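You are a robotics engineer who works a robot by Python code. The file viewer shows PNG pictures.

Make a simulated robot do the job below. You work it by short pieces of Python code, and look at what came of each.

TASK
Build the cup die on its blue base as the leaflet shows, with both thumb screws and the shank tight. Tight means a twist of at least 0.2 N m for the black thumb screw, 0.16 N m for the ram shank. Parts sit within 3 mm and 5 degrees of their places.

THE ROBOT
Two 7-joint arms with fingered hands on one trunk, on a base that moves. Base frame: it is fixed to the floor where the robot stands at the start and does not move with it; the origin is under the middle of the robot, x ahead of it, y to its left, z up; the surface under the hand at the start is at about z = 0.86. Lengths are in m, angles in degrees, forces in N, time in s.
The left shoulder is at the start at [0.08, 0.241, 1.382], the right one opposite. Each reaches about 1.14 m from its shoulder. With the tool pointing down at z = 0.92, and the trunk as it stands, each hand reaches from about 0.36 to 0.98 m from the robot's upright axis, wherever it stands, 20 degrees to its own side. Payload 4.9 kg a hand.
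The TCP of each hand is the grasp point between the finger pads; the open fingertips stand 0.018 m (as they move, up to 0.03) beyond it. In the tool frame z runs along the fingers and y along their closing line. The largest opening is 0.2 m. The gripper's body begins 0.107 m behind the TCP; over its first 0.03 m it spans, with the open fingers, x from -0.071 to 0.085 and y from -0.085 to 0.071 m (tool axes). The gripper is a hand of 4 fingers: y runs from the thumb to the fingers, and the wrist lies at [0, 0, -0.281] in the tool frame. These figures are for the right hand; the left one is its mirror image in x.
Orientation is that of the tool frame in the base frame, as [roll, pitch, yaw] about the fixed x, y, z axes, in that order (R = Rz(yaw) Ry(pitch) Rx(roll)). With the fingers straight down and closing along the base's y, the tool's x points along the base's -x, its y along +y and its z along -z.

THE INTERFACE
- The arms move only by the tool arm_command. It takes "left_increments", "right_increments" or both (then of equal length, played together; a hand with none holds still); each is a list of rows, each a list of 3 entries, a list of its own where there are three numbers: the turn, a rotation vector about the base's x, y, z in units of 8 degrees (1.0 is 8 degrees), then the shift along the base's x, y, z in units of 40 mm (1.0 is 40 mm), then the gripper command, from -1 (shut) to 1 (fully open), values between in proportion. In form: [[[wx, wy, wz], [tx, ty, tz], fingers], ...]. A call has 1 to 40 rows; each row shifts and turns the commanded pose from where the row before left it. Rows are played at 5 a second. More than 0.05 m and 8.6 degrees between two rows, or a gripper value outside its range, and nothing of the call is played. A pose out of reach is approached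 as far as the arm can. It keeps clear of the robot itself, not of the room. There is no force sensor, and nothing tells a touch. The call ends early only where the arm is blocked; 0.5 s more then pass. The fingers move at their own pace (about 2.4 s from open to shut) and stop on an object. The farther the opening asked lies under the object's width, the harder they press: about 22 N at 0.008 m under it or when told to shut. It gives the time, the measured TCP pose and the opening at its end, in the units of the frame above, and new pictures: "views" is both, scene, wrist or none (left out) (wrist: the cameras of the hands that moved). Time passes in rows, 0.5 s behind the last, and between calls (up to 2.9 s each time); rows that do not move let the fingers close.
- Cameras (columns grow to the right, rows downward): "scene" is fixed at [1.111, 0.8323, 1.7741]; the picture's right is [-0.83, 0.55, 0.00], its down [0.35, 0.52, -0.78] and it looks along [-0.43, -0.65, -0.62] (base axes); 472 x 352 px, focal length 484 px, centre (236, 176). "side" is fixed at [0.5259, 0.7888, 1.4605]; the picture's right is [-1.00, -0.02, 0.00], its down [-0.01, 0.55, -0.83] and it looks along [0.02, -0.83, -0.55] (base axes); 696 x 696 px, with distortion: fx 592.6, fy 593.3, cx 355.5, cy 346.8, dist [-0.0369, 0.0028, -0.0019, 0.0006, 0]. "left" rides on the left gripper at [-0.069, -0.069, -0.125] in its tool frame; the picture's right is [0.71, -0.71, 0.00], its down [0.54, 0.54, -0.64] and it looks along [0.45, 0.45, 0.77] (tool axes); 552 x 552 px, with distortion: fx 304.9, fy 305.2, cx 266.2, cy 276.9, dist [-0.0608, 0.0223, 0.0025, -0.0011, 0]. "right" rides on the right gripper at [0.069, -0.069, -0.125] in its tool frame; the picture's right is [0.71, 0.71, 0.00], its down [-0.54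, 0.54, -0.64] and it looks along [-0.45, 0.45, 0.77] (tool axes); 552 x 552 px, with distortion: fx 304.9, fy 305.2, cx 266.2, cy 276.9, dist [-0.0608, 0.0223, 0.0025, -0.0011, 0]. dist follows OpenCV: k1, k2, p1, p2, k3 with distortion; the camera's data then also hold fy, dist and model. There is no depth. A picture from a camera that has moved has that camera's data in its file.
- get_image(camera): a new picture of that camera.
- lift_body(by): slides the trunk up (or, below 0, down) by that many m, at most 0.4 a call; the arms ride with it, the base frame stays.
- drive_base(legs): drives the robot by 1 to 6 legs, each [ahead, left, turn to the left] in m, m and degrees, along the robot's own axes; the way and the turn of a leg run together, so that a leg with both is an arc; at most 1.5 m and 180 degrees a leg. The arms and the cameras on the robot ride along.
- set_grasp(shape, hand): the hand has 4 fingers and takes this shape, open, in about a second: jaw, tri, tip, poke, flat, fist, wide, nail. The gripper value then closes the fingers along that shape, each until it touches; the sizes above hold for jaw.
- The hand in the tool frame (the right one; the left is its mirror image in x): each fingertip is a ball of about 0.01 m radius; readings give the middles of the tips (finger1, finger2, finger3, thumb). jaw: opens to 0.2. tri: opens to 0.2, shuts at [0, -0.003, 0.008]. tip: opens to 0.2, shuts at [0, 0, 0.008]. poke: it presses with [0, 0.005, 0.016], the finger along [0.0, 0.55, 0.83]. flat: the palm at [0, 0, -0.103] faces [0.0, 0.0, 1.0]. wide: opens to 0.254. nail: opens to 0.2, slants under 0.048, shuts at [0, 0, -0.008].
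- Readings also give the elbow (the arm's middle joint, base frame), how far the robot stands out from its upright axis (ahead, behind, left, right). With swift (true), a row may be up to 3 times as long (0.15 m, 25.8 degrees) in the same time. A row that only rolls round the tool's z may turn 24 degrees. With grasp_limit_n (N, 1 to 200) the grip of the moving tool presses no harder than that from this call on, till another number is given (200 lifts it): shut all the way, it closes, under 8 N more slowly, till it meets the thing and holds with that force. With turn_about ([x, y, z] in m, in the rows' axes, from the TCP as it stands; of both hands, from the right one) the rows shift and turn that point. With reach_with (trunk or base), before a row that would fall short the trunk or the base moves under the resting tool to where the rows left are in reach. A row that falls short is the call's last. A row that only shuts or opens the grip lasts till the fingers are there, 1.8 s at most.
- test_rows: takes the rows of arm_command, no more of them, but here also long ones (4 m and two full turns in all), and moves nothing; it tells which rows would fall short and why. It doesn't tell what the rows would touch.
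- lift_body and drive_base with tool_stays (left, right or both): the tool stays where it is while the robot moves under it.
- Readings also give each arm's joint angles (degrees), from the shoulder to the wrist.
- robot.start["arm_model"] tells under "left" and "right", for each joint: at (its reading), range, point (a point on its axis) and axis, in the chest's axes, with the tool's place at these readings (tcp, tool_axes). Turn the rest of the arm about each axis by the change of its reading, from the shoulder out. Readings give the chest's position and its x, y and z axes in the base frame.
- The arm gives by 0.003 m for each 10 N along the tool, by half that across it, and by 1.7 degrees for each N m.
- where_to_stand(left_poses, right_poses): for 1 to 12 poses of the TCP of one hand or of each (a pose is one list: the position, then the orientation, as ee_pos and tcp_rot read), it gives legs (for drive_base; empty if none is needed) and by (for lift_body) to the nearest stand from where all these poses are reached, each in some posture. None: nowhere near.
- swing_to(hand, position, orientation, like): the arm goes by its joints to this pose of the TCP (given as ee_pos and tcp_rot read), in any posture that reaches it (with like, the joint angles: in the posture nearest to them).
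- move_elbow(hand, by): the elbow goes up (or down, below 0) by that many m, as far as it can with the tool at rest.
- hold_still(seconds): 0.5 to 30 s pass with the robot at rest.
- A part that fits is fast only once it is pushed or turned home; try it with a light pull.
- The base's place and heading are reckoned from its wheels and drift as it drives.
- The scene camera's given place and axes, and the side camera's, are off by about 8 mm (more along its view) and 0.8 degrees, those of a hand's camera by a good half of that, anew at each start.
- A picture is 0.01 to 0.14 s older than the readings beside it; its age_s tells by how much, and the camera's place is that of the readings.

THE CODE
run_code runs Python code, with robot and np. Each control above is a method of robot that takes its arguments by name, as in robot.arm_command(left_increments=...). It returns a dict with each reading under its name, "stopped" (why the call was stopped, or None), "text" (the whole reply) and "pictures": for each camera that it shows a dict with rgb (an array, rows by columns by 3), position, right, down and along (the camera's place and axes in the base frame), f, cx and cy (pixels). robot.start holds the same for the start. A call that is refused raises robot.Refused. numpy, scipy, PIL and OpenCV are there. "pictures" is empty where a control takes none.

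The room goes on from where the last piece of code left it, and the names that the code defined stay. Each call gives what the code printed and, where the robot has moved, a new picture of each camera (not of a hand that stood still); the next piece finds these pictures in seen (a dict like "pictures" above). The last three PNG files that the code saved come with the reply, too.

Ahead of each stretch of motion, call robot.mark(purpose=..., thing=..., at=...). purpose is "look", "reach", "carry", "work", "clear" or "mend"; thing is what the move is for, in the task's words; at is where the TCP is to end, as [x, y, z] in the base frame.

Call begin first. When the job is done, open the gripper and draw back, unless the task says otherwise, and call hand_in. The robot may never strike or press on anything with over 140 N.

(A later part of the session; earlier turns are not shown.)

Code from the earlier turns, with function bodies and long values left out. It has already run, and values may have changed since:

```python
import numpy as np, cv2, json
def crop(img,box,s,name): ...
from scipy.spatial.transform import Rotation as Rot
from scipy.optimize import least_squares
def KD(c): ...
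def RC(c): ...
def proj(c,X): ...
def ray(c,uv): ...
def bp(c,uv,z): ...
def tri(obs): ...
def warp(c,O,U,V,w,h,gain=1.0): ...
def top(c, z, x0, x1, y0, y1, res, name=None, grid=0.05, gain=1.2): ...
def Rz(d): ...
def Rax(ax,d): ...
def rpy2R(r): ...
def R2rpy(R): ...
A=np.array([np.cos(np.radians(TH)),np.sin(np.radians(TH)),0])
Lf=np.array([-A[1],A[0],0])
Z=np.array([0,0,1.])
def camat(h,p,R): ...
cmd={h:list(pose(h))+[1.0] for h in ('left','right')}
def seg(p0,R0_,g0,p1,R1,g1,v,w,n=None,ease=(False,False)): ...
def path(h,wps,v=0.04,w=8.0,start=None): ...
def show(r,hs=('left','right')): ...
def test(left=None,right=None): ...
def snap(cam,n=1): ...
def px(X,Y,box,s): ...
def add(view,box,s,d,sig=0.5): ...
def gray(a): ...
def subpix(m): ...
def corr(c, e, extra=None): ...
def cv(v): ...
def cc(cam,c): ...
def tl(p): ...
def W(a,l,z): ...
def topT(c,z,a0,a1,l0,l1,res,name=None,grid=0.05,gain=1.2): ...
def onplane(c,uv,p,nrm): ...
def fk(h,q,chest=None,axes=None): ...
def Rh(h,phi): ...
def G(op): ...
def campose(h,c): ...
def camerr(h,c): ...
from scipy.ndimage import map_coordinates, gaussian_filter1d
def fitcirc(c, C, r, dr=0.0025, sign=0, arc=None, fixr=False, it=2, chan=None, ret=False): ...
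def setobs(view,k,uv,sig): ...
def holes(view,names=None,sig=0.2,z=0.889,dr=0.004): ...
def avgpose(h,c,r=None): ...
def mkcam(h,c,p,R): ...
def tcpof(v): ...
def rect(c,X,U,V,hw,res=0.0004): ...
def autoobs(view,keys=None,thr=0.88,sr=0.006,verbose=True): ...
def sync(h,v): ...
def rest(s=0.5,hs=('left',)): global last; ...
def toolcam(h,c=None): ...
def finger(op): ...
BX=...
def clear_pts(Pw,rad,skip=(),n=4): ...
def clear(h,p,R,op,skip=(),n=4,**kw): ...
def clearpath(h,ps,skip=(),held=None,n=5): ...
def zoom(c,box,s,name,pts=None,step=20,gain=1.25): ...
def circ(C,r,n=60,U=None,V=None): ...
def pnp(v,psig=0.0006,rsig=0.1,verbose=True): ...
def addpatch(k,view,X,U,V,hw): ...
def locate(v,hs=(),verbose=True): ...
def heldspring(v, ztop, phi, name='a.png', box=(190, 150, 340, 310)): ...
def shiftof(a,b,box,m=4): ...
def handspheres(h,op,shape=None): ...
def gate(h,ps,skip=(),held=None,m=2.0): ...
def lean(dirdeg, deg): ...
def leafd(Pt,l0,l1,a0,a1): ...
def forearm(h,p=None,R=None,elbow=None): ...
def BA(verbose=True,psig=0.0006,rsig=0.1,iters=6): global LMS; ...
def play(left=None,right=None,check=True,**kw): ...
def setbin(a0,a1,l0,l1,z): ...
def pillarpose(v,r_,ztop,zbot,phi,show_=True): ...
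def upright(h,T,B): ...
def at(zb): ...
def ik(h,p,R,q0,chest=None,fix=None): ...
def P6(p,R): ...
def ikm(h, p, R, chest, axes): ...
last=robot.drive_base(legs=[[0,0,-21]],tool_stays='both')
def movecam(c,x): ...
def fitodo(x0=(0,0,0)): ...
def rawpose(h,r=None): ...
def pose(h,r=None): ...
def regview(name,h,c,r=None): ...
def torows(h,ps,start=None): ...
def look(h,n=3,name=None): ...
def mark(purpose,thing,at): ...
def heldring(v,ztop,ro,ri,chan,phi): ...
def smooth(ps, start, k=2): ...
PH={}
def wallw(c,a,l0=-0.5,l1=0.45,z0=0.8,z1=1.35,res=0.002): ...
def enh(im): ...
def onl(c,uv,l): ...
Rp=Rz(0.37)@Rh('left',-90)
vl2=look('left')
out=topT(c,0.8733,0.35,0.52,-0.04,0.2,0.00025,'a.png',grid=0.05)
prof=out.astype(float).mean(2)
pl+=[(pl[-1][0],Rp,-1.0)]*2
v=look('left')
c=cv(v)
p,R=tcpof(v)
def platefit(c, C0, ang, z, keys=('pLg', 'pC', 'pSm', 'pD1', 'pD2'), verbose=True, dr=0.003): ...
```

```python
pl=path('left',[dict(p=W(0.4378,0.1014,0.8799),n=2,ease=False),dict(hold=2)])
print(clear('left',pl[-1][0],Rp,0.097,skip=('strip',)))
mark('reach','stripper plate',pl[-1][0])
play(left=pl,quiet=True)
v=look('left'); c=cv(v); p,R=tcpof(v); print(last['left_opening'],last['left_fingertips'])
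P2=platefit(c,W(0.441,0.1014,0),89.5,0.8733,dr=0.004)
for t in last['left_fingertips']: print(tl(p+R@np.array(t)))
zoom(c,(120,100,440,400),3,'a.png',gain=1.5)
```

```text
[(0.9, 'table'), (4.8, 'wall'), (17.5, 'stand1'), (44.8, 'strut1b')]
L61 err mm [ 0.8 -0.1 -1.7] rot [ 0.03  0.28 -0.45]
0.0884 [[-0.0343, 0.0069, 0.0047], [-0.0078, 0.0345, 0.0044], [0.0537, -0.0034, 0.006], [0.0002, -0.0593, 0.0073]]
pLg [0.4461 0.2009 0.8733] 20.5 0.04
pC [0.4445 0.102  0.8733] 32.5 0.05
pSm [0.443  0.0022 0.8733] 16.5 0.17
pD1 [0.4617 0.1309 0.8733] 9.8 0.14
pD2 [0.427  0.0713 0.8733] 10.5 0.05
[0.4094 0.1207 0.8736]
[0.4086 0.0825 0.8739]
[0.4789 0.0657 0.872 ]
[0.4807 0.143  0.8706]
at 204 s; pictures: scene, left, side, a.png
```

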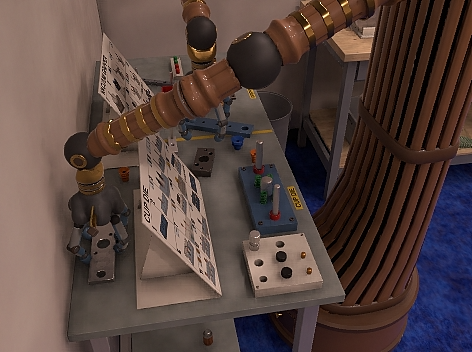

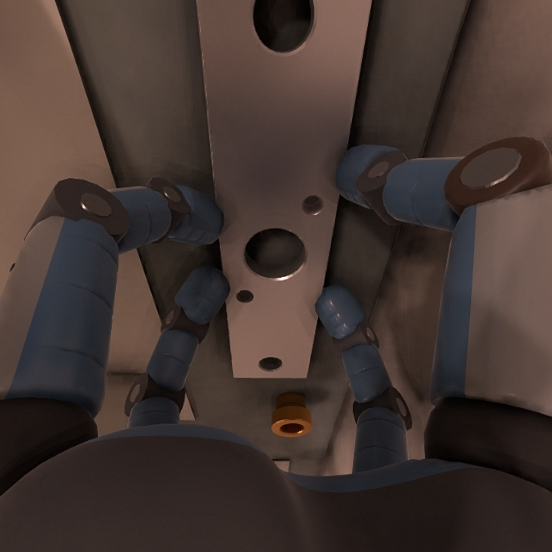

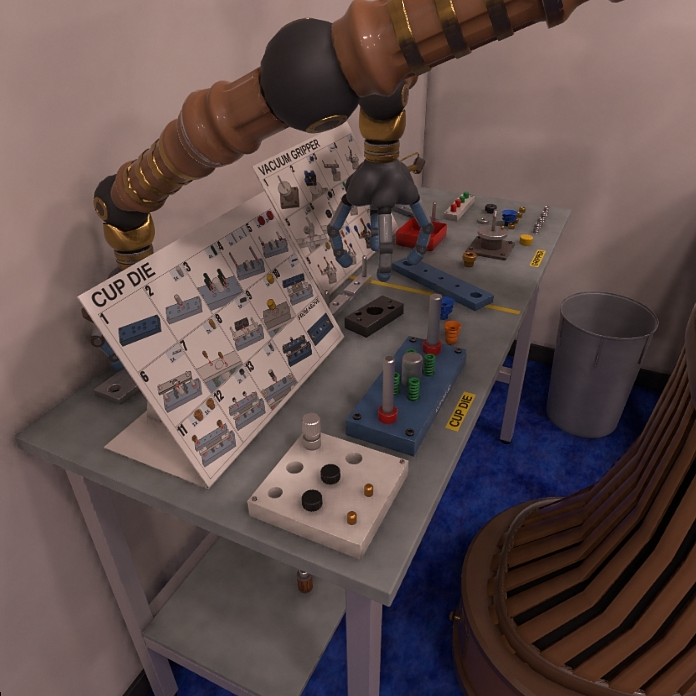

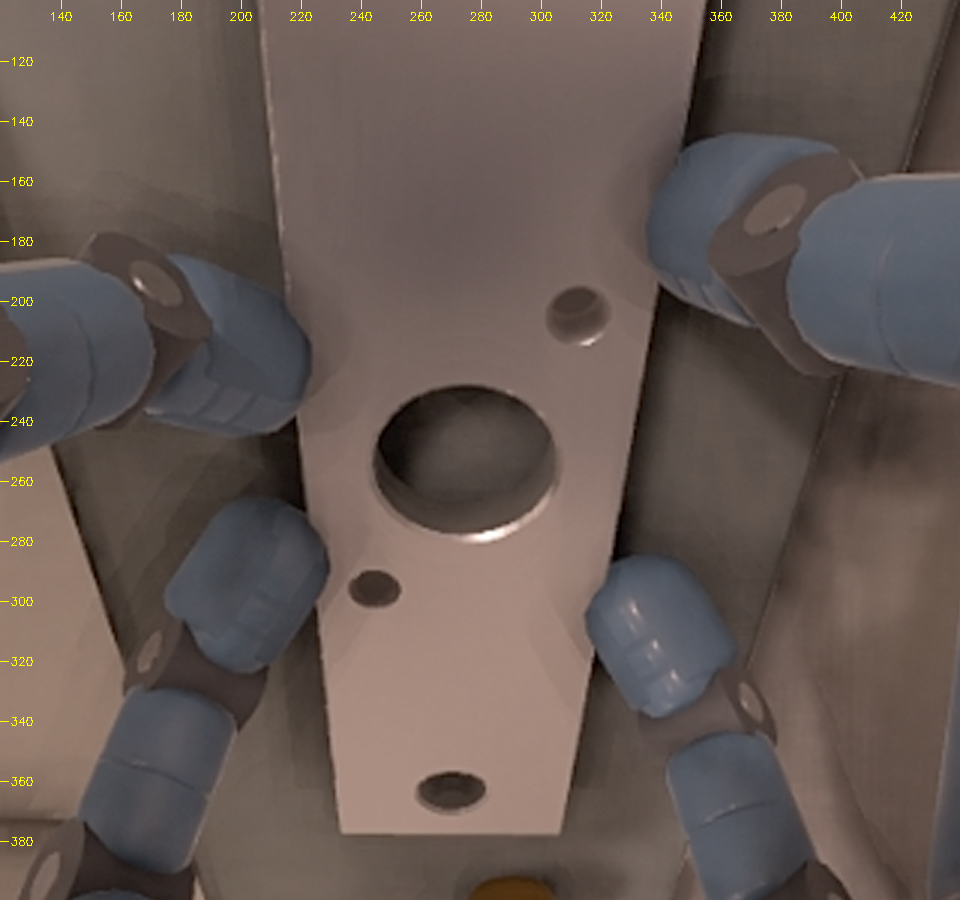

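```python
P_before=P2; pb,Rb=tcpof(v)
pl=path('left',[dict(p=W(0.4365,0.1014,0.884),n=1,ease=False),dict(p=W(0.424,0.1014,0.891),n=2,ease=False)])
mark('carry','stripper plate',pl[-1][0])
play(left=pl,quiet=True)
v=look('left'); c=cv(v); p,R=tcpof(v); print(last['left_opening'],last['left_fingertips'])
zoom(c,(120,0,440,400),2.5,'a.png',gain=1.5)
```

```text
L62 err mm [ 0.  -0.3 -5. ] rot [ 0.03  0.24 -0.21]
0.0845 [[-0.0336, 0.0057, 0.0058], [-0.0069, 0.0355, 0.0058], [0.0539, -0.0026, 0.0068], [0.0, -0.0578, 0.007]]
at 205 s; pictures: scene, left, side, a.png
```

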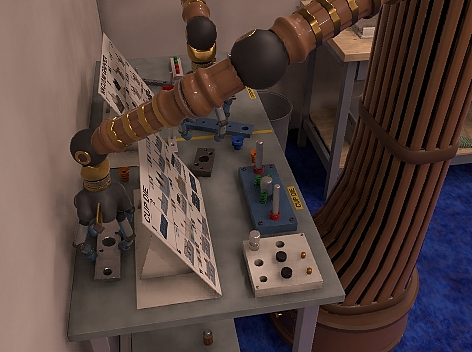

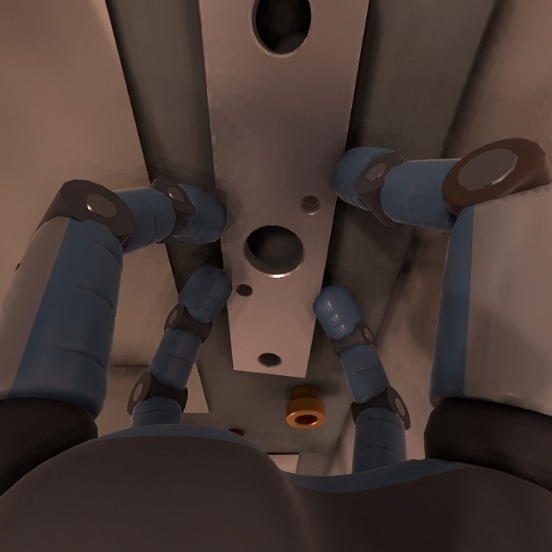

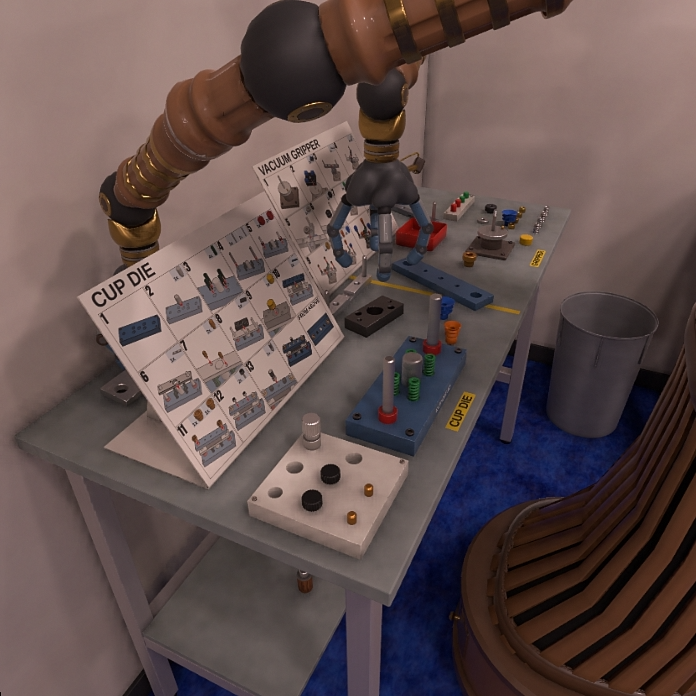

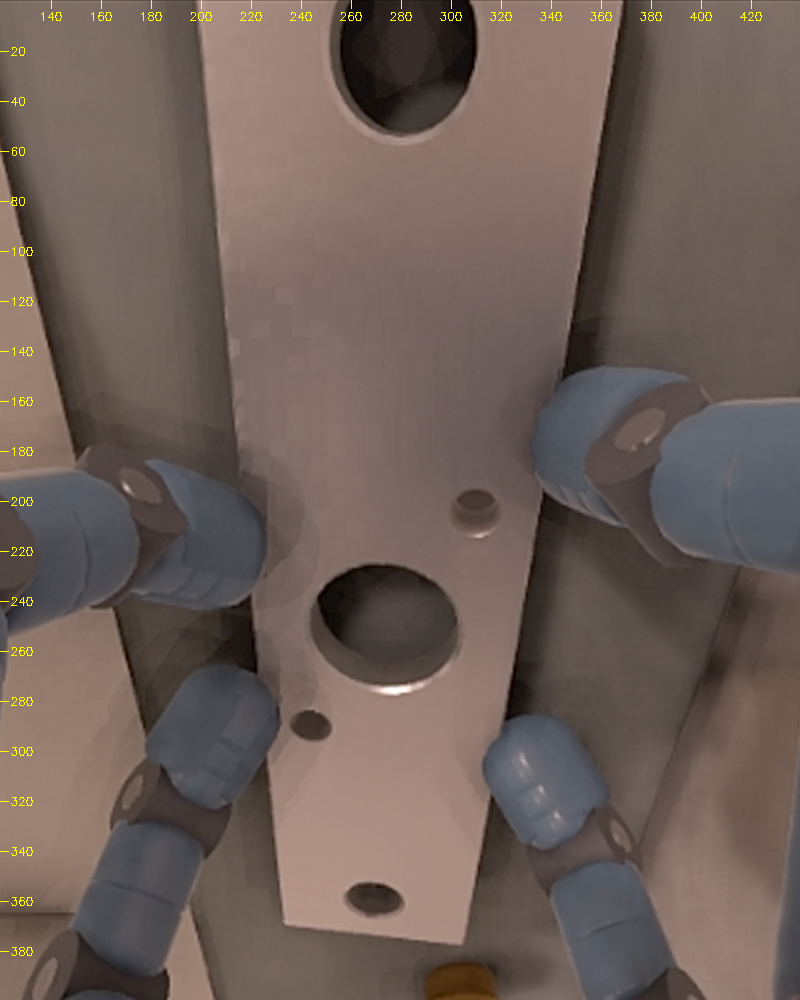

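```python
pl=path('left',[dict(p=W(0.424,0.1014,0.8815),n=2,ease=False),dict(g=G(0.106),hold=1),dict(p=W(0.428,0.1014,0.8815),n=1,ease=False)])
mark('mend','stripper plate',pl[-1][0])
play(left=pl,quiet=True)
v=look('left'); c=cv(v); p,R=tcpof(v); print(last['left_opening'],last['left_fingertips'])
P2=platefit(c,W(0.429,0.1014,0),89,0.8733,dr=0.005)
for t in last['left_fingertips']: print(tl(p+R@np.array(t)))
zoom(c,(120,0,440,400),2.5,'a.png',gain=1.5)
```

```text
L63 err mm [ 0.4 -0.1 -1.9] rot [ 0.01  0.21 -0.16]
0.1073 [[-0.063, -0.0001, 0.008], [-0.0004, 0.0622, 0.008], [0.0624, 0.0002, 0.0087], [-0.0004, -0.064, 0.0076]]
pLg [0.432  0.2006 0.8733] 20.6 0.04
pC [0.431  0.1021 0.8733] 32.4 0.08
pSm [0.4297 0.0018 0.8733] 18.2 0.17
pD1 [0.448  0.1309 0.8733] 9.9 0.18
pD2 [0.4137 0.0715 0.8733] 10.4 0.05
[0.3837 0.1457 0.8717]
[0.3842 0.0574 0.8718]
[0.4725 0.0572 0.8708]
[0.4732 0.147  0.8718]
at 207 s; pictures: scene, left, side, a.png
```

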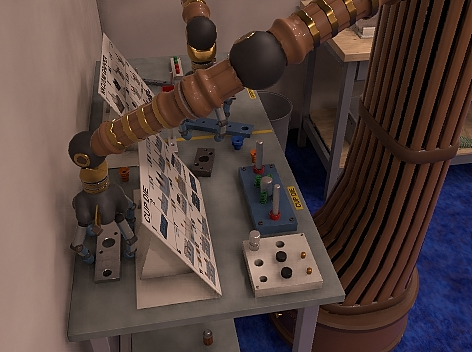

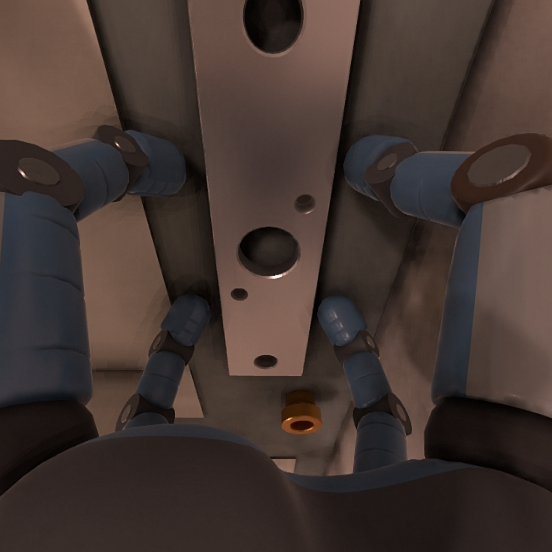

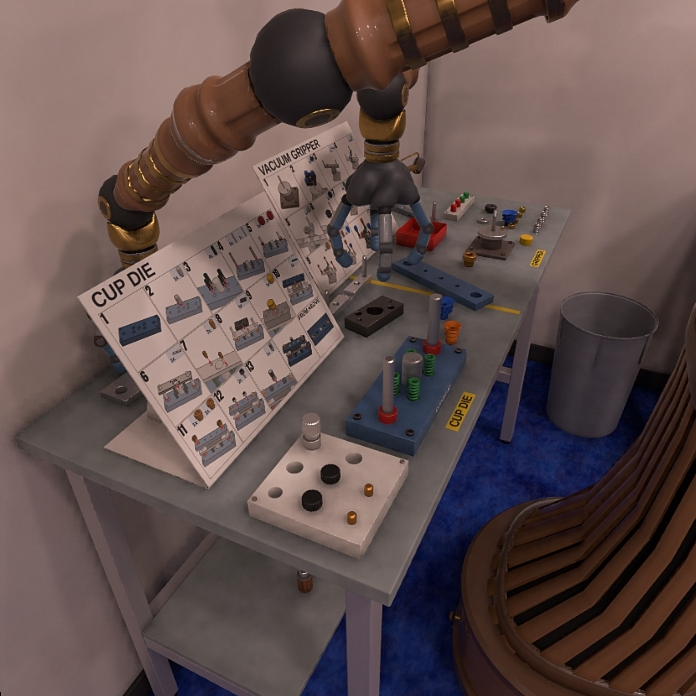

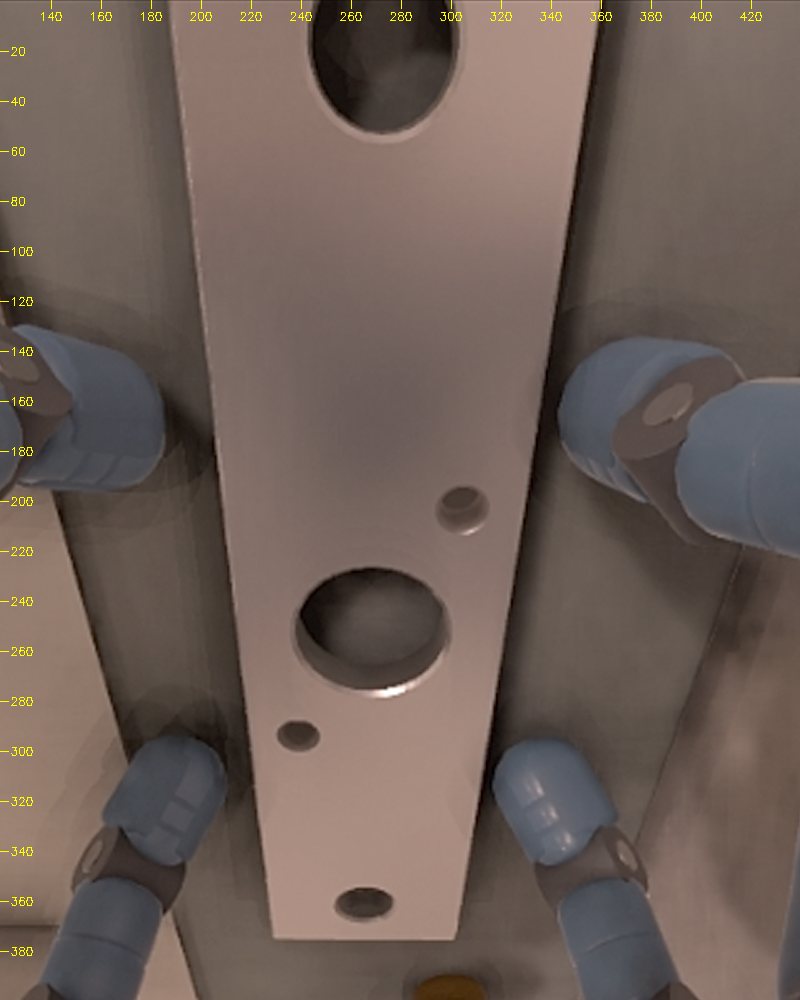

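```python
sync('left',v)
Rp=Rz(-0.66)@Rh('left',-90)
pl=path('left',[dict(p=W(0.431,0.1015,0.879),R=Rp,g=G(0.096),n=2,ease=False),dict(p=W(0.431,0.1015,0.8772),n=1,ease=False)])
pl+=[(pl[-1][0],Rp,-1.0)]*2
mark('reach','stripper plate',pl[-1][0])
play(left=pl,quiet=True)
v=look('left'); c=cv(v); p,R=tcpof(v); print(last['left_opening'],last['left_fingertips'])
P2=platefit(c,W(0.431,0.1014,0),89.3,0.8733,dr=0.003)
for t in last['left_fingertips']: print(tl(p+R@np.array(t)))
zoom(c,(120,0,440,400),2.5,'a.png',gain=1.5)
```

```text
L64 err mm [0.6 1.1 0.8] rot [-0.08 -0.33  0.13]
0.0818 [[-0.0476, 0.0045, 0.0062], [-0.0041, 0.048, 0.0053], [0.0442, -0.0036, 0.0058], [0.0003, -0.0467, 0.0071]]
pLg [0.4305 0.2004 0.8733] 20.7 0.02
pC [0.43   0.1013 0.8733] 32.7 0.07
pSm [0.4294 0.0017 0.8733] 16.7 0.13
pD1 [0.4468 0.1303 0.8733] 9.6 0.11
pD2 [0.4128 0.0704 0.8733] 10.3 0.04
[0.3951 0.1334 0.8716]
[0.3945 0.0719 0.8724]
[0.4652 0.0736 0.8724]
[0.4652 0.1351 0.8711]
at 209 s; pictures: scene, left, side, a.png
```

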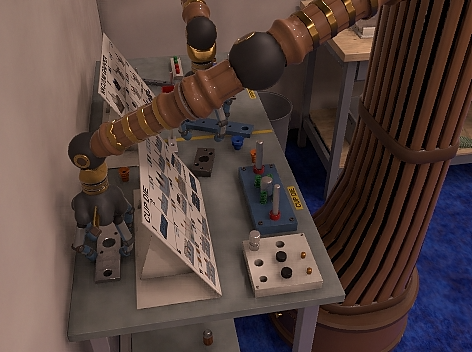

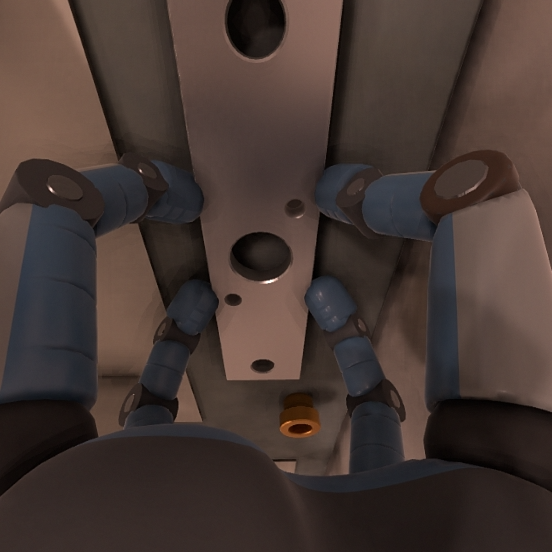

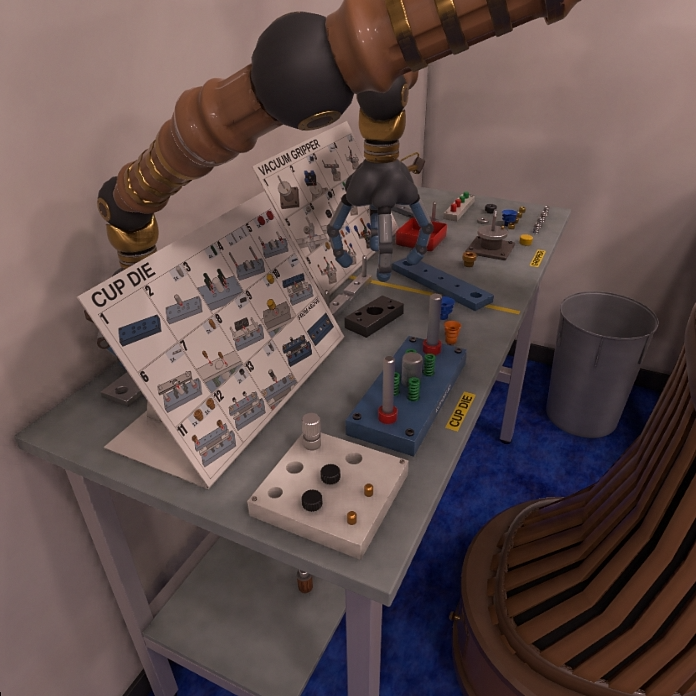

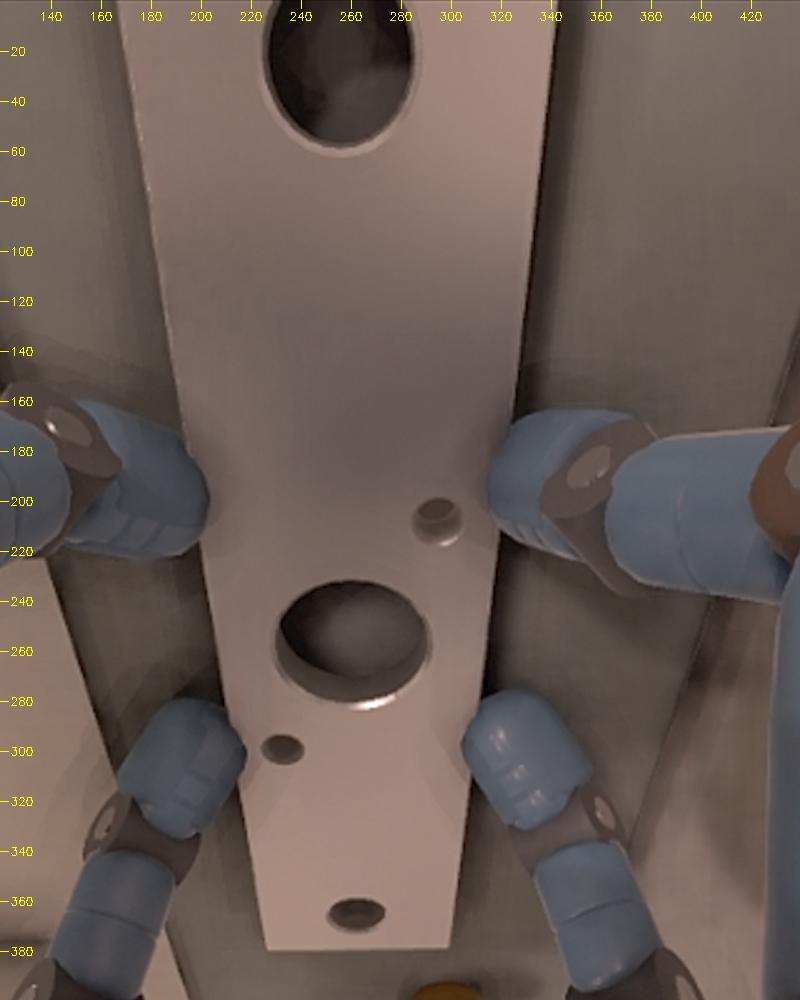

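```python
def model_curves(circles,lines):
    P=[];N=[];ID=[]
    for i,(x,y,r) in enumerate(circles):
        for t in np.radians(np.arange(0,360,10 if r>0.007 else 20)): P.append([x+r*np.cos(t),y+r*np.sin(t),0]); N.append([np.cos(t),np.sin(t),0]); ID.append(i)
    for j,(p0,p1,n) in enumerate(lines):
        for t in np.linspace(0,1,max(3,int(np.linalg.norm(np.subtract(p1,p0))/0.003))): P.append([*(np.array(p0)*(1-t)+np.array(p1)*t),0]); N.append([*n,0]); ID.append(len(circles)+j)
    return np.array(P),np.array(N),np.array(ID)
def edgesearch(c,T,P,N,dr,sgn=None,chan=None):
    img=c['rgb'].astype(float); img=img.mean(2) if chan is None else img@np.array(chan,float)
    rs=np.linspace(-dr,dr,61); X=(P[:,None,:]+N[:,None,:]*rs[None,:,None])@T[1].T+T[0]
    uv=proj(c,X); ok=(uv[...,0].min(1)>2)&(uv[...,1].min(1)>2)&(uv[...,0].max(1)<img.shape[1]-3)&(uv[...,1].max(1)<img.shape[0]-3)
    vv=map_coordinates(img,[uv[...,1],uv[...,0]],order=3,mode='nearest'); gr=gaussian_filter1d(vv,2.0*0.003/dr if dr>0.0015 else 4,axis=1,order=1)
    g2=np.abs(gr) if sgn is None else gr*sgn[:,None]
    k=g2[:,3:-3].argmax(1)+3; i=np.arange(len(k))
    return uv[i,k],np.sign(gr[i,k]),np.clip(g2[i,k],0,None)*ok,rs[k]
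def fit6(c,T,M,dr=0.003,it=4,free=(1,1,1,1,1,1),chan=None):
    P,N,sgn=M; T=(T[0].copy(),T[1].copy()); fr=np.array(free,bool)
    for _ in range(it):
        uv,_,w,_=edgesearch(c,T,P,N,dr,sgn,chan); w=np.minimum(w/(np.median(w[w>0])+1e-9),1)
        a=proj(c,P@T[1].T+T[0]); b=proj(c,(P+np.cross([0,0,1],N)*0.0005)@T[1].T+T[0]); t=b-a; t/=np.linalg.norm(t,axis=1)[:,None]; n=np.stack([-t[:,1],t[:,0]],1)
        def Tx(x):
            y=np.zeros(6); y[fr]=x; return (T[0]+y[:3],T[1]@Rot.from_rotvec(y[3:]).as_matrix())
        def f(x): T_=Tx(x); return np.nan_to_num(w*((proj(c,P@T_[1].T+T_[0])-uv)*n).sum(1))
        s=least_squares(f,np.zeros(fr.sum()),loss='cauchy',f_scale=0.4,x_scale=np.array([.001]*3+[.01]*3)[fr]); T=Tx(s.x); dr=max(dr*0.65,0.0012)
    return T,np.median(np.abs(f(s.x))[w>0.3]),uv[w>0.3]
def frameT(C,ang):
    u=np.cos(np.radians(ang))*A+np.sin(np.radians(ang))*Lf; return (np.array(C,float),np.stack([u,np.cross(Z,u),Z],1))
def descT(T):
    u=T[1][:,0]; w=T[1][:,1]
    return 'centre %s ang %.2f  slope along %.2f across %.2f'%(tl(T[0]),np.degrees(np.arctan2(u@Lf,u@A)),np.degrees(np.arcsin(u[2])),np.degrees(np.arcsin(w[2])))
P,N,ID=model_curves([(0.1,0,0.0104),(0,0,0.0164),(-0.1,0,0.0084),(0.03,-0.017,0.0052),(-0.03,0.017,0.0052)],
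  [((0.048,0.029),(0.11,0.029),(0,1)),((0.048,-0.029),(0.11,-0.029),(0,-1)),((-0.01,0.029),(0.012,0.029),(0,1)),((-0.01,-0.029),(0.012,-0.029),(0,-1)),((-0.118,0.029),(-0.065,0.029),(0,1)),((-0.118,-0.029),(-0.065,-0.029),(0,-1)),((-0.12,-0.026),(-0.12,0.026),(-1,0))])
sg=np.where(ID<5,1.0,-1.0); MS0=(P,N,sg)
T0,e,pp=fit6(c,frameT(W(0.43,0.1012,0.8733),89.7),MS0); print(descT(T0),e)
rel0=(R.T@(T0[0]-p),R.T@T0[1])
pl=path('left',[dict(p=W(0.43,0.1015,0.886),v=0.005,ease=False),dict(p=W(0.426,0.1015,0.912),v=0.012)])
mark('carry','stripper plate',pl[-1][0])
play(left=pl,quiet=True)
def heldT(v,rel,M,h='left',**kw):
    c=cv(v); p,R=tcpof(v); T,e,pp=fit6(c,(p+R@rel[0],R@rel[1]),M,**kw)
    r=(R.T@(T[0]-p),R.T@T[1]); print(descT(T),'fit %.2f'%e,'in tool',np.round(r[0]*1000,1),'moved',np.round((r[0]-rel[0])*1000,1),np.round(np.degrees(Rot.from_matrix(rel[1].T@r[1]).as_rotvec()),2))
    return T,r,pp
v=look('left'); T1,rel1,pp=heldT(v,rel0,MS0); print(last['left_opening'],last['left_fingertips'])
zoom(cv(v),(120,0,440,400),2.5,'a.png',gain=1.5,pts=list(pp))
```

```text
centre [0.43   0.1005 0.8725] ang 89.70  slope along 0.03 across 0.39 0.1394363453247109
L65 err mm [-0.1 -0.4  1.5] rot [-0.04 -0.21  0.19]
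centre [0.4241 0.0987 0.9067] ang 89.27  slope along 1.03 across 0.22 fit 0.17 in tool [0.4 2.9 6.8] moved [0.  0.2 1.4] [-0.31 -1.02 -0.49]
0.0812 [[-0.0484, 0.003, 0.006], [-0.0044, 0.0491, 0.007], [0.0445, -0.0027, 0.0077], [0.0003, -0.0476, 0.0065]]
at 211 s; pictures: scene, left, side, a.png
```

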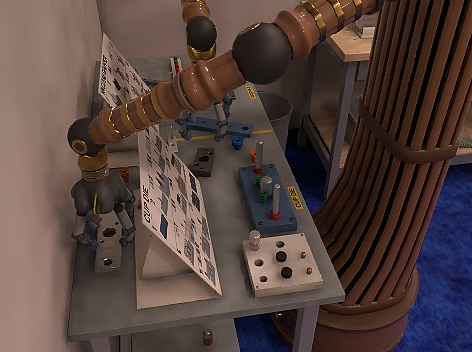

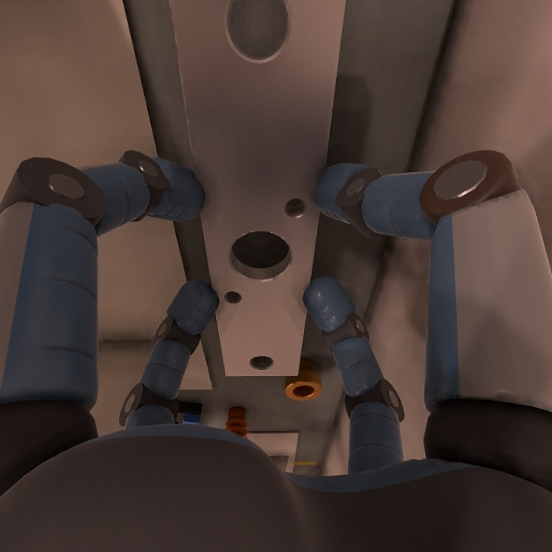

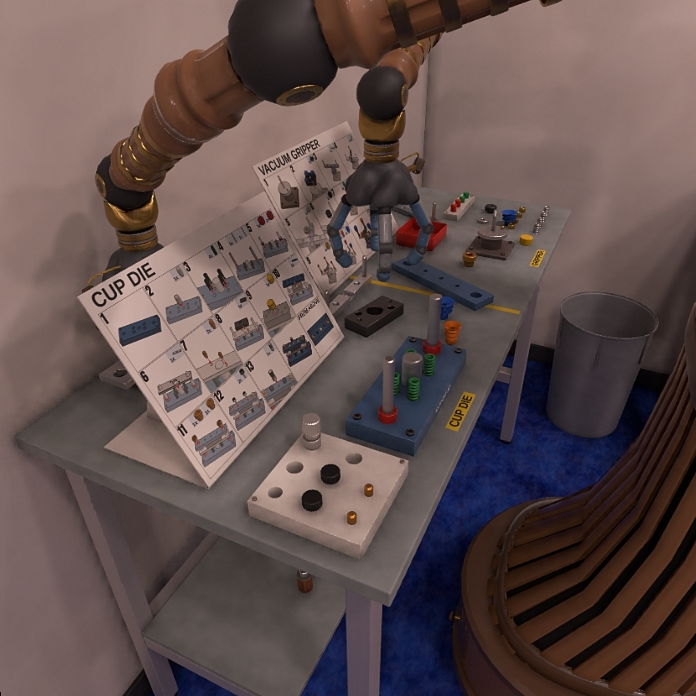

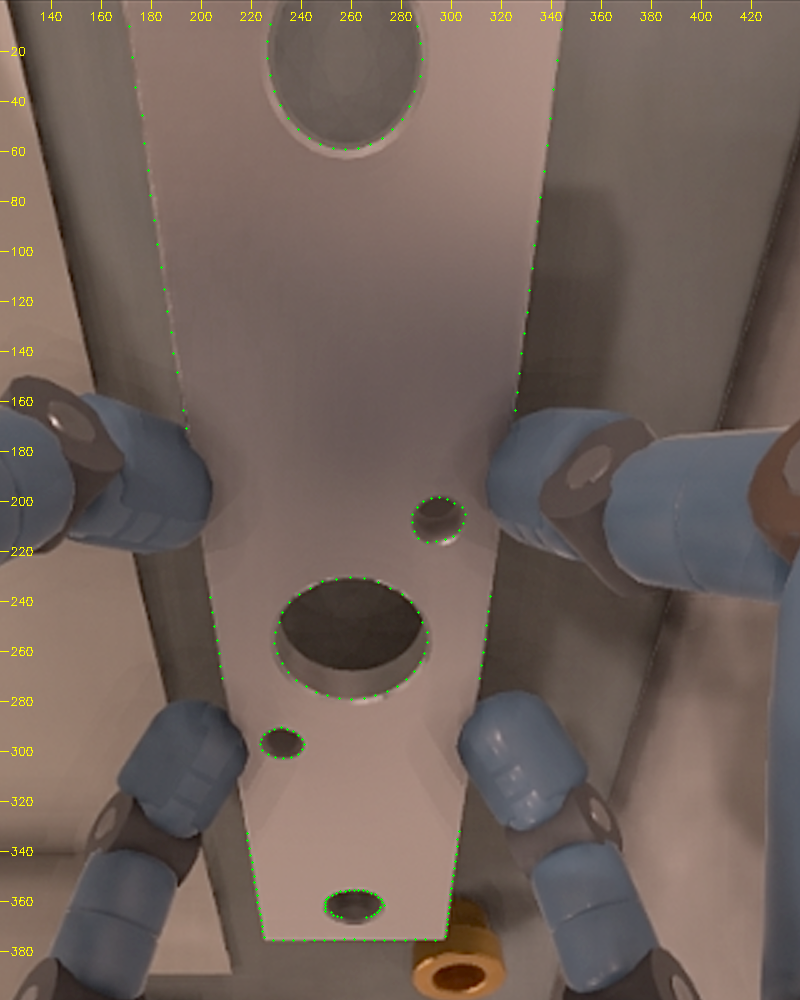

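```python
last=robot.hold_still(seconds=6)
v=look('left'); T2,rel2,pp=heldT(v,rel1,MS0); print(last['left_opening'],last['left_fingertips'],last['time'])
```

```text
L66 err mm [-0.2 -0.6  1.3] rot [-0.06 -0.15  0.18]
centre [0.4243 0.0984 0.9019] ang 89.60  slope along 7.73 across 0.61 fit 0.16 in tool [ 0.7  2.8 11.3] moved [ 0.3 -0.1  4.5] [ 0.38 -6.75  0.39]
0.0801 [[-0.0496, 0.004, 0.006], [-0.0016, 0.048, 0.0065], [0.0441, -0.0015, 0.0069], [0.0003, -0.0476, 0.0065]] 217.3
at 217 s; pictures: scene, side
```

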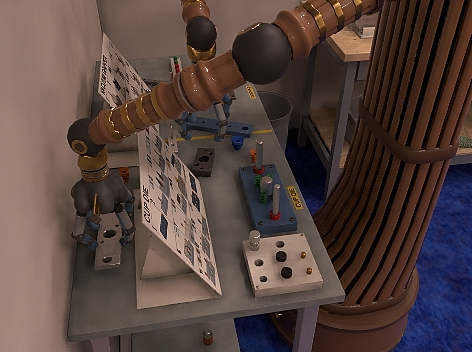

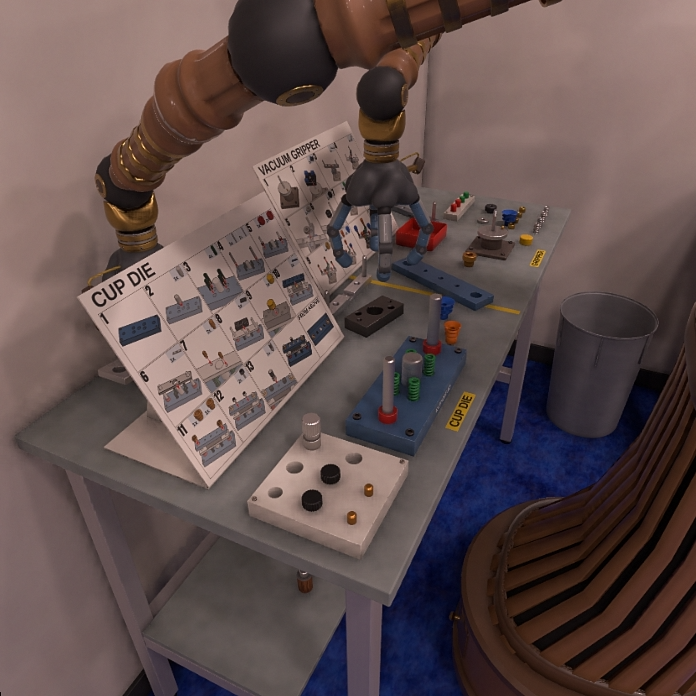

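```python
pl=path('left',[dict(p=W(0.4275,0.1012,0.8845),v=0.009,ease=False),dict(p=W(0.4275,0.1012,0.8825),n=1,ease=False),dict(g=G(0.104),hold=1)])
mark('mend','stripper plate',pl[-1][0])
play(left=pl,quiet=True)
v=look('left'); c=cv(v); p,R=tcpof(v); print(last['left_opening'],last['left_fingertips'])
T0,e,pp=fit6(c,frameT(W(0.426,0.0995,0.8728),89.6),MS0,dr=0.005,it=5); print(descT(T0),e)
for t in last['left_fingertips']: print(tl(p+R@np.array(t)))
zoom(c,(120,0,440,400),2.5,'a.png',gain=1.5,pts=list(pp))
```

```text
L67 err mm [ 0.8 -1.5  0.9] rot [-0.2  -0.17  0.22]
0.1065 [[-0.0626, 0.0, 0.008], [-0.0003, 0.0678, 0.0091], [0.0623, -0.0008, 0.0076], [-0.0003, -0.0615, 0.0082]]
centre [0.4254 0.0977 0.8731] ang 87.35  slope along 0.04 across 0.07 0.1190803393687615
[0.3844 0.1443 0.8751]
[0.3799 0.0523 0.8741]
[0.4726 0.0559 0.876 ]
[0.472  0.143  0.8753]
at 220 s; pictures: scene, left, side, a.png
```

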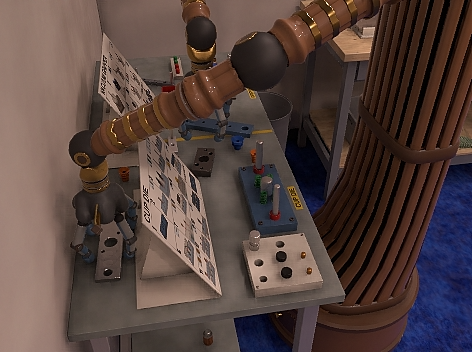

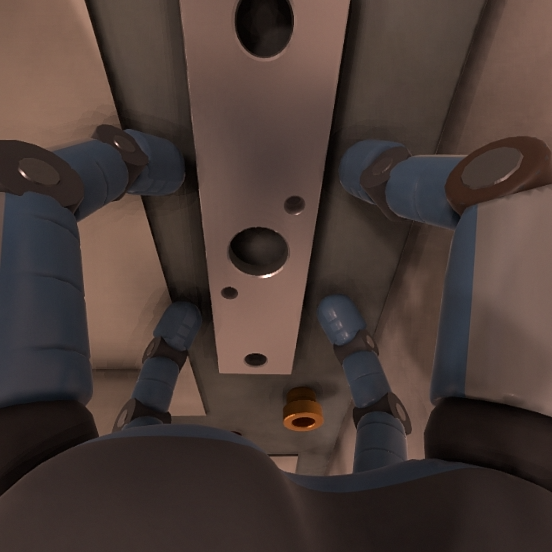

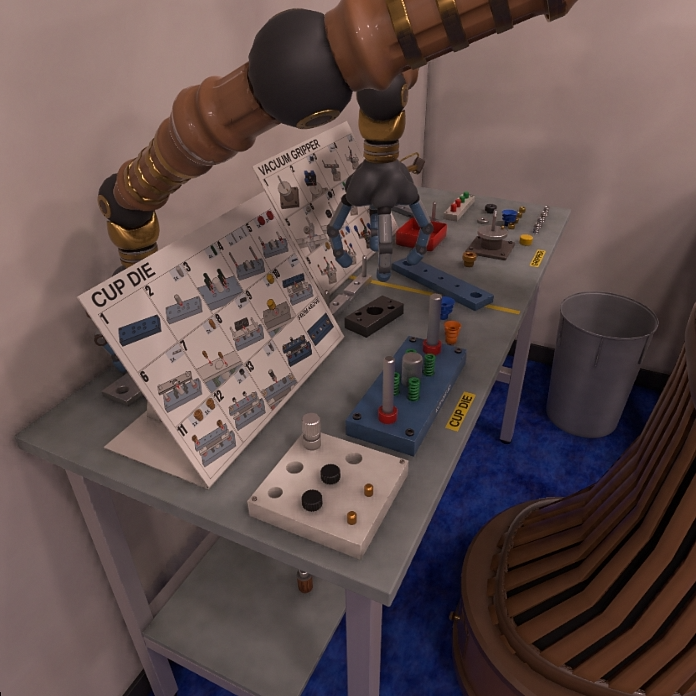

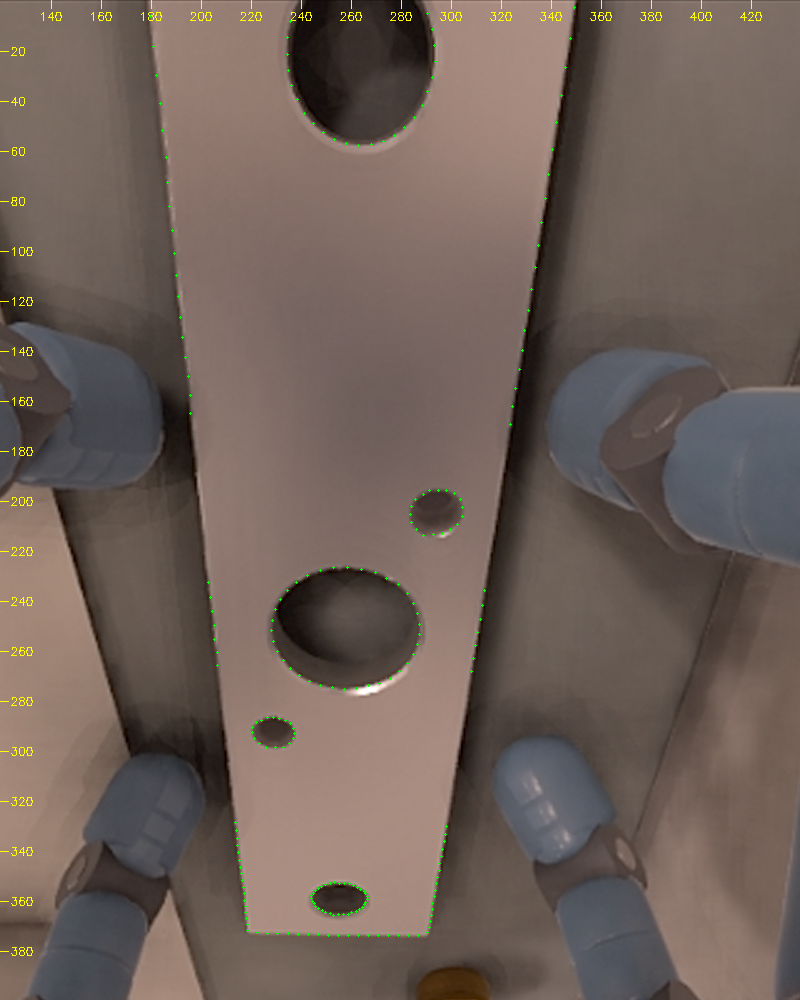

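```python
sync('left',v)
Cg=T0[0]-0.001*T0[1][:,0]; Rp=Rz(87.35-90)@Rh('left',-90)
print(tl(Cg))
pl=path('left',[dict(p=[*Cg[:2],0.8805],R=Rp,g=G(0.094),n=2,ease=False),dict(p=[*Cg[:2],0.871],n=3,ease=False)])
mark('reach','stripper plate',[*Cg[:2],0.876])
play(left=pl,quiet=True)
v=look('left'); c=cv(v); p,R=tcpof(v); print(last['left_opening'],last['left_fingertips'])
T0,e,pp=fit6(c,T0,MS0); print(descT(T0),e,tl(p))
for t in last['left_fingertips']: print(np.round(T0[1].T@(p+R@np.array(t)-T0[0])*1000,1))
zoom(c,(120,100,440,400),3,'a.png',gain=1.5)
```

```text
[0.4254 0.0967 0.8731]
L68 err mm [-0.3  1.5  7.6] rot [ 0.08 -0.19  0.24]
0.0932 [[-0.0561, 0.0012, 0.0063], [-0.0016, 0.0539, 0.0072], [0.0549, 0.0005, 0.0073], [-0.0003, -0.0563, 0.008]]
centre [0.4252 0.0989 0.8722] ang 87.41  slope along -0.03 across 0.44 0.1453012940245817 [0.4251 0.0981 0.8786]
[37.9 40.8 -0.2]
[-37.9  39.3  -1.3]
[-39.8 -38.5  -0.6]
[ 39.4 -39.4  -1.1]
at 221 s; pictures: scene, left, side, a.png
```

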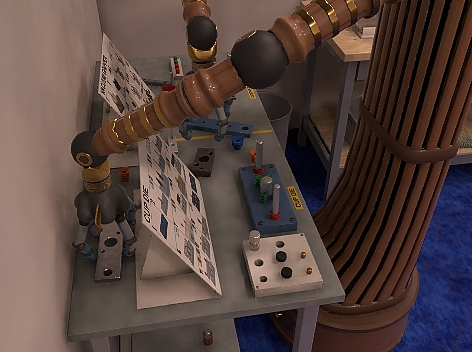

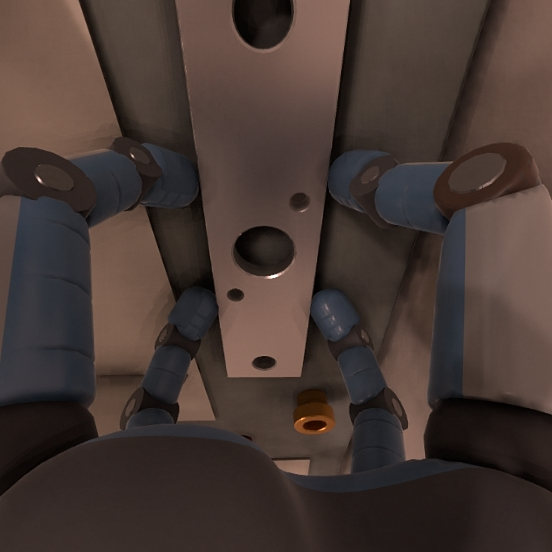

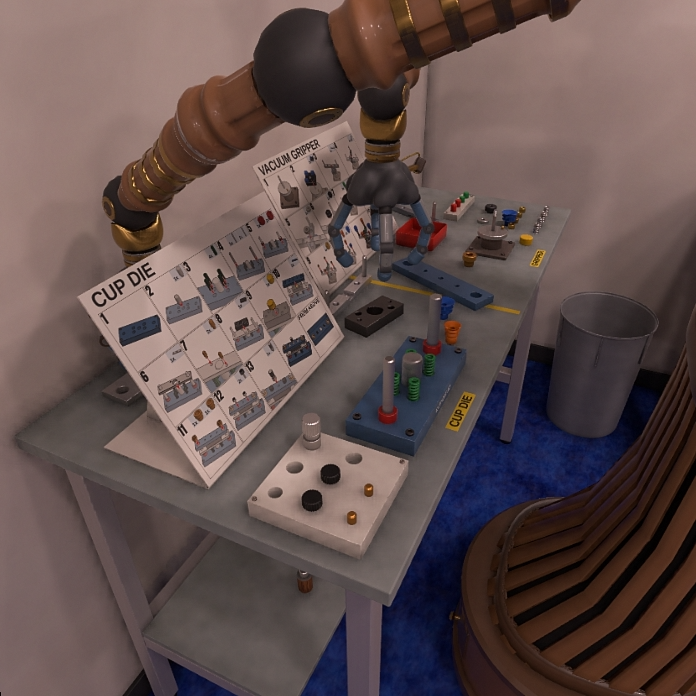

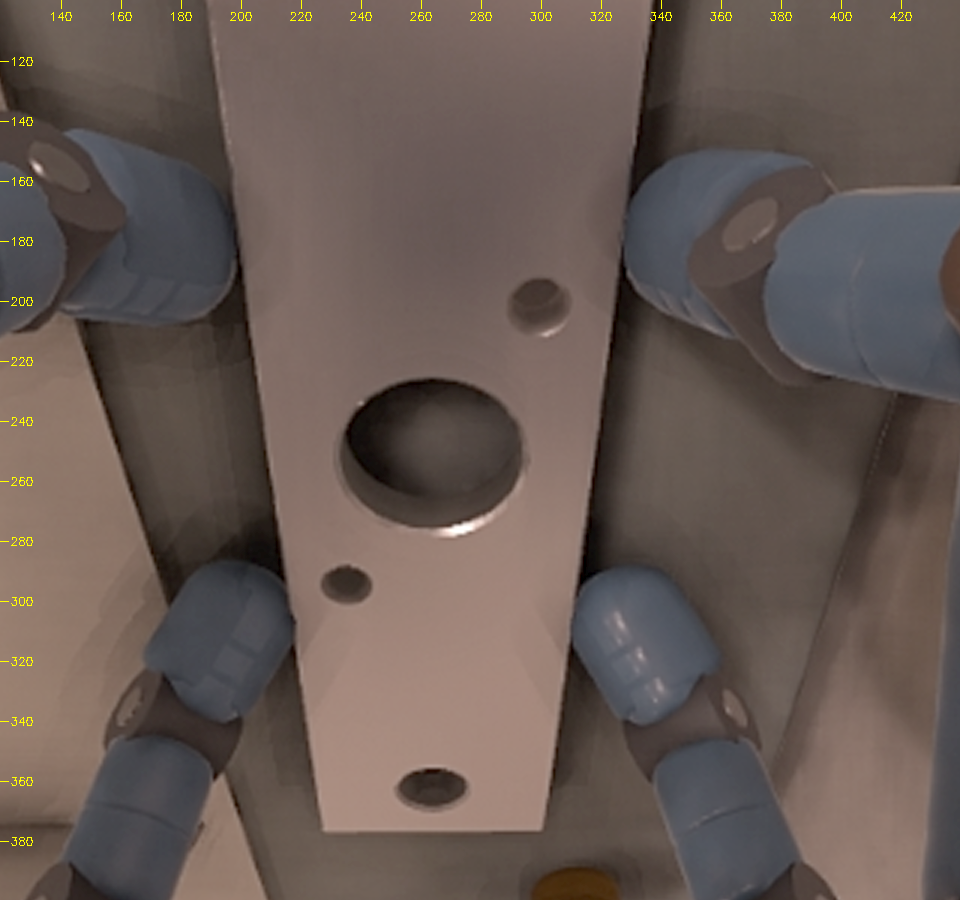

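```python
p0=cmd['left'][0].copy(); R1=Rz(98-87.4)@Rp
tgt=W(0.4235,0.122,0)
pl=path('left',[dict(p=[*p0[:2],0.876],n=1,ease=False)])
pl+=[(pl[-1][0],Rp,-1.0)]*2
pl+=path('left',[dict(p=[*p0[:2],0.884],n=1,ease=False),dict(p=[*tgt[:2],0.885],R=R1,n=3),dict(p=[*tgt[:2],0.8785],n=2,ease=False),dict(g=G(0.10),hold=1)],start=pl[-1])
Rq=Rh('left',-112)
pl2=path('left',[dict(p=[*tgt[:2],0.897],n=1,ease=False),dict(p=W(0.393,0.122,0.925),R=Rq,n=3)],start=pl[-1])
print(clearpath('left',[(p,R,G(0.09)) for p,R,g in pl],skip=('strip','table')))
gate('left',pl2,skip=('strip','table'),m=1)
print('open tip',clear('left',pl2[-1][0],Rq,0.2,shape='tip',n=6), forearm('left',pl2[-1][0],Rq))
mark('mend','stripper plate',pl2[-1][0])
play(left=pl+pl2,quiet=True)
v=look('left'); c=cv(v); p,R=tcpof(v); print(last['left_opening'],last['left_joint angles'],forearm('left'))
T0,e,pp=fit6(c,frameT(W(0.4235,0.1228,0.8728),98),MS0,dr=0.005,it=5,free=(1,1,0,0,0,1)); print(descT(T0),e)
zoom(c,(120,0,480,400),2.5,'a.png',gain=1.5,pts=list(pp))
```

```text
[(1.5, 'stand1'), (12.5, 'wall'), (29.6, 'strut1b'), (44.8, 'strut1'), (60.3, 'leaf1')]
clear [(2.3, 'stand1'), (2.3, 'strut1b'), (9.9, 'wall'), (31.4, 'leaf1'), (45.5, 'strut1')]
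open tip [(-18.7, 'strut1b'), (12.7, 'wall'), (31.4, 'leaf1'), (36.1, 'strip'), (40.5, 'stand1'), (46.0, 'table')] [(59.1, 'leaf1'), (83.0, 'wall'), (152.6, 'strut1b')]
L69 err mm [-2.3  1.1 -1.1] rot [-0.11 -0.32  0.1 ]
0.0991 [30.7, 78.1, -119.8, 59.3, 94.3, -57.9, -129.4] [(57.9, 'leaf1'), (87.2, 'wall'), (150.3, 'strut1b')]
centre [0.4219 0.1175 0.8728] ang 97.83  slope along 0.00 across 0.00 0.26347480326135175
at 226 s; pictures: scene, left, side, a.png
```

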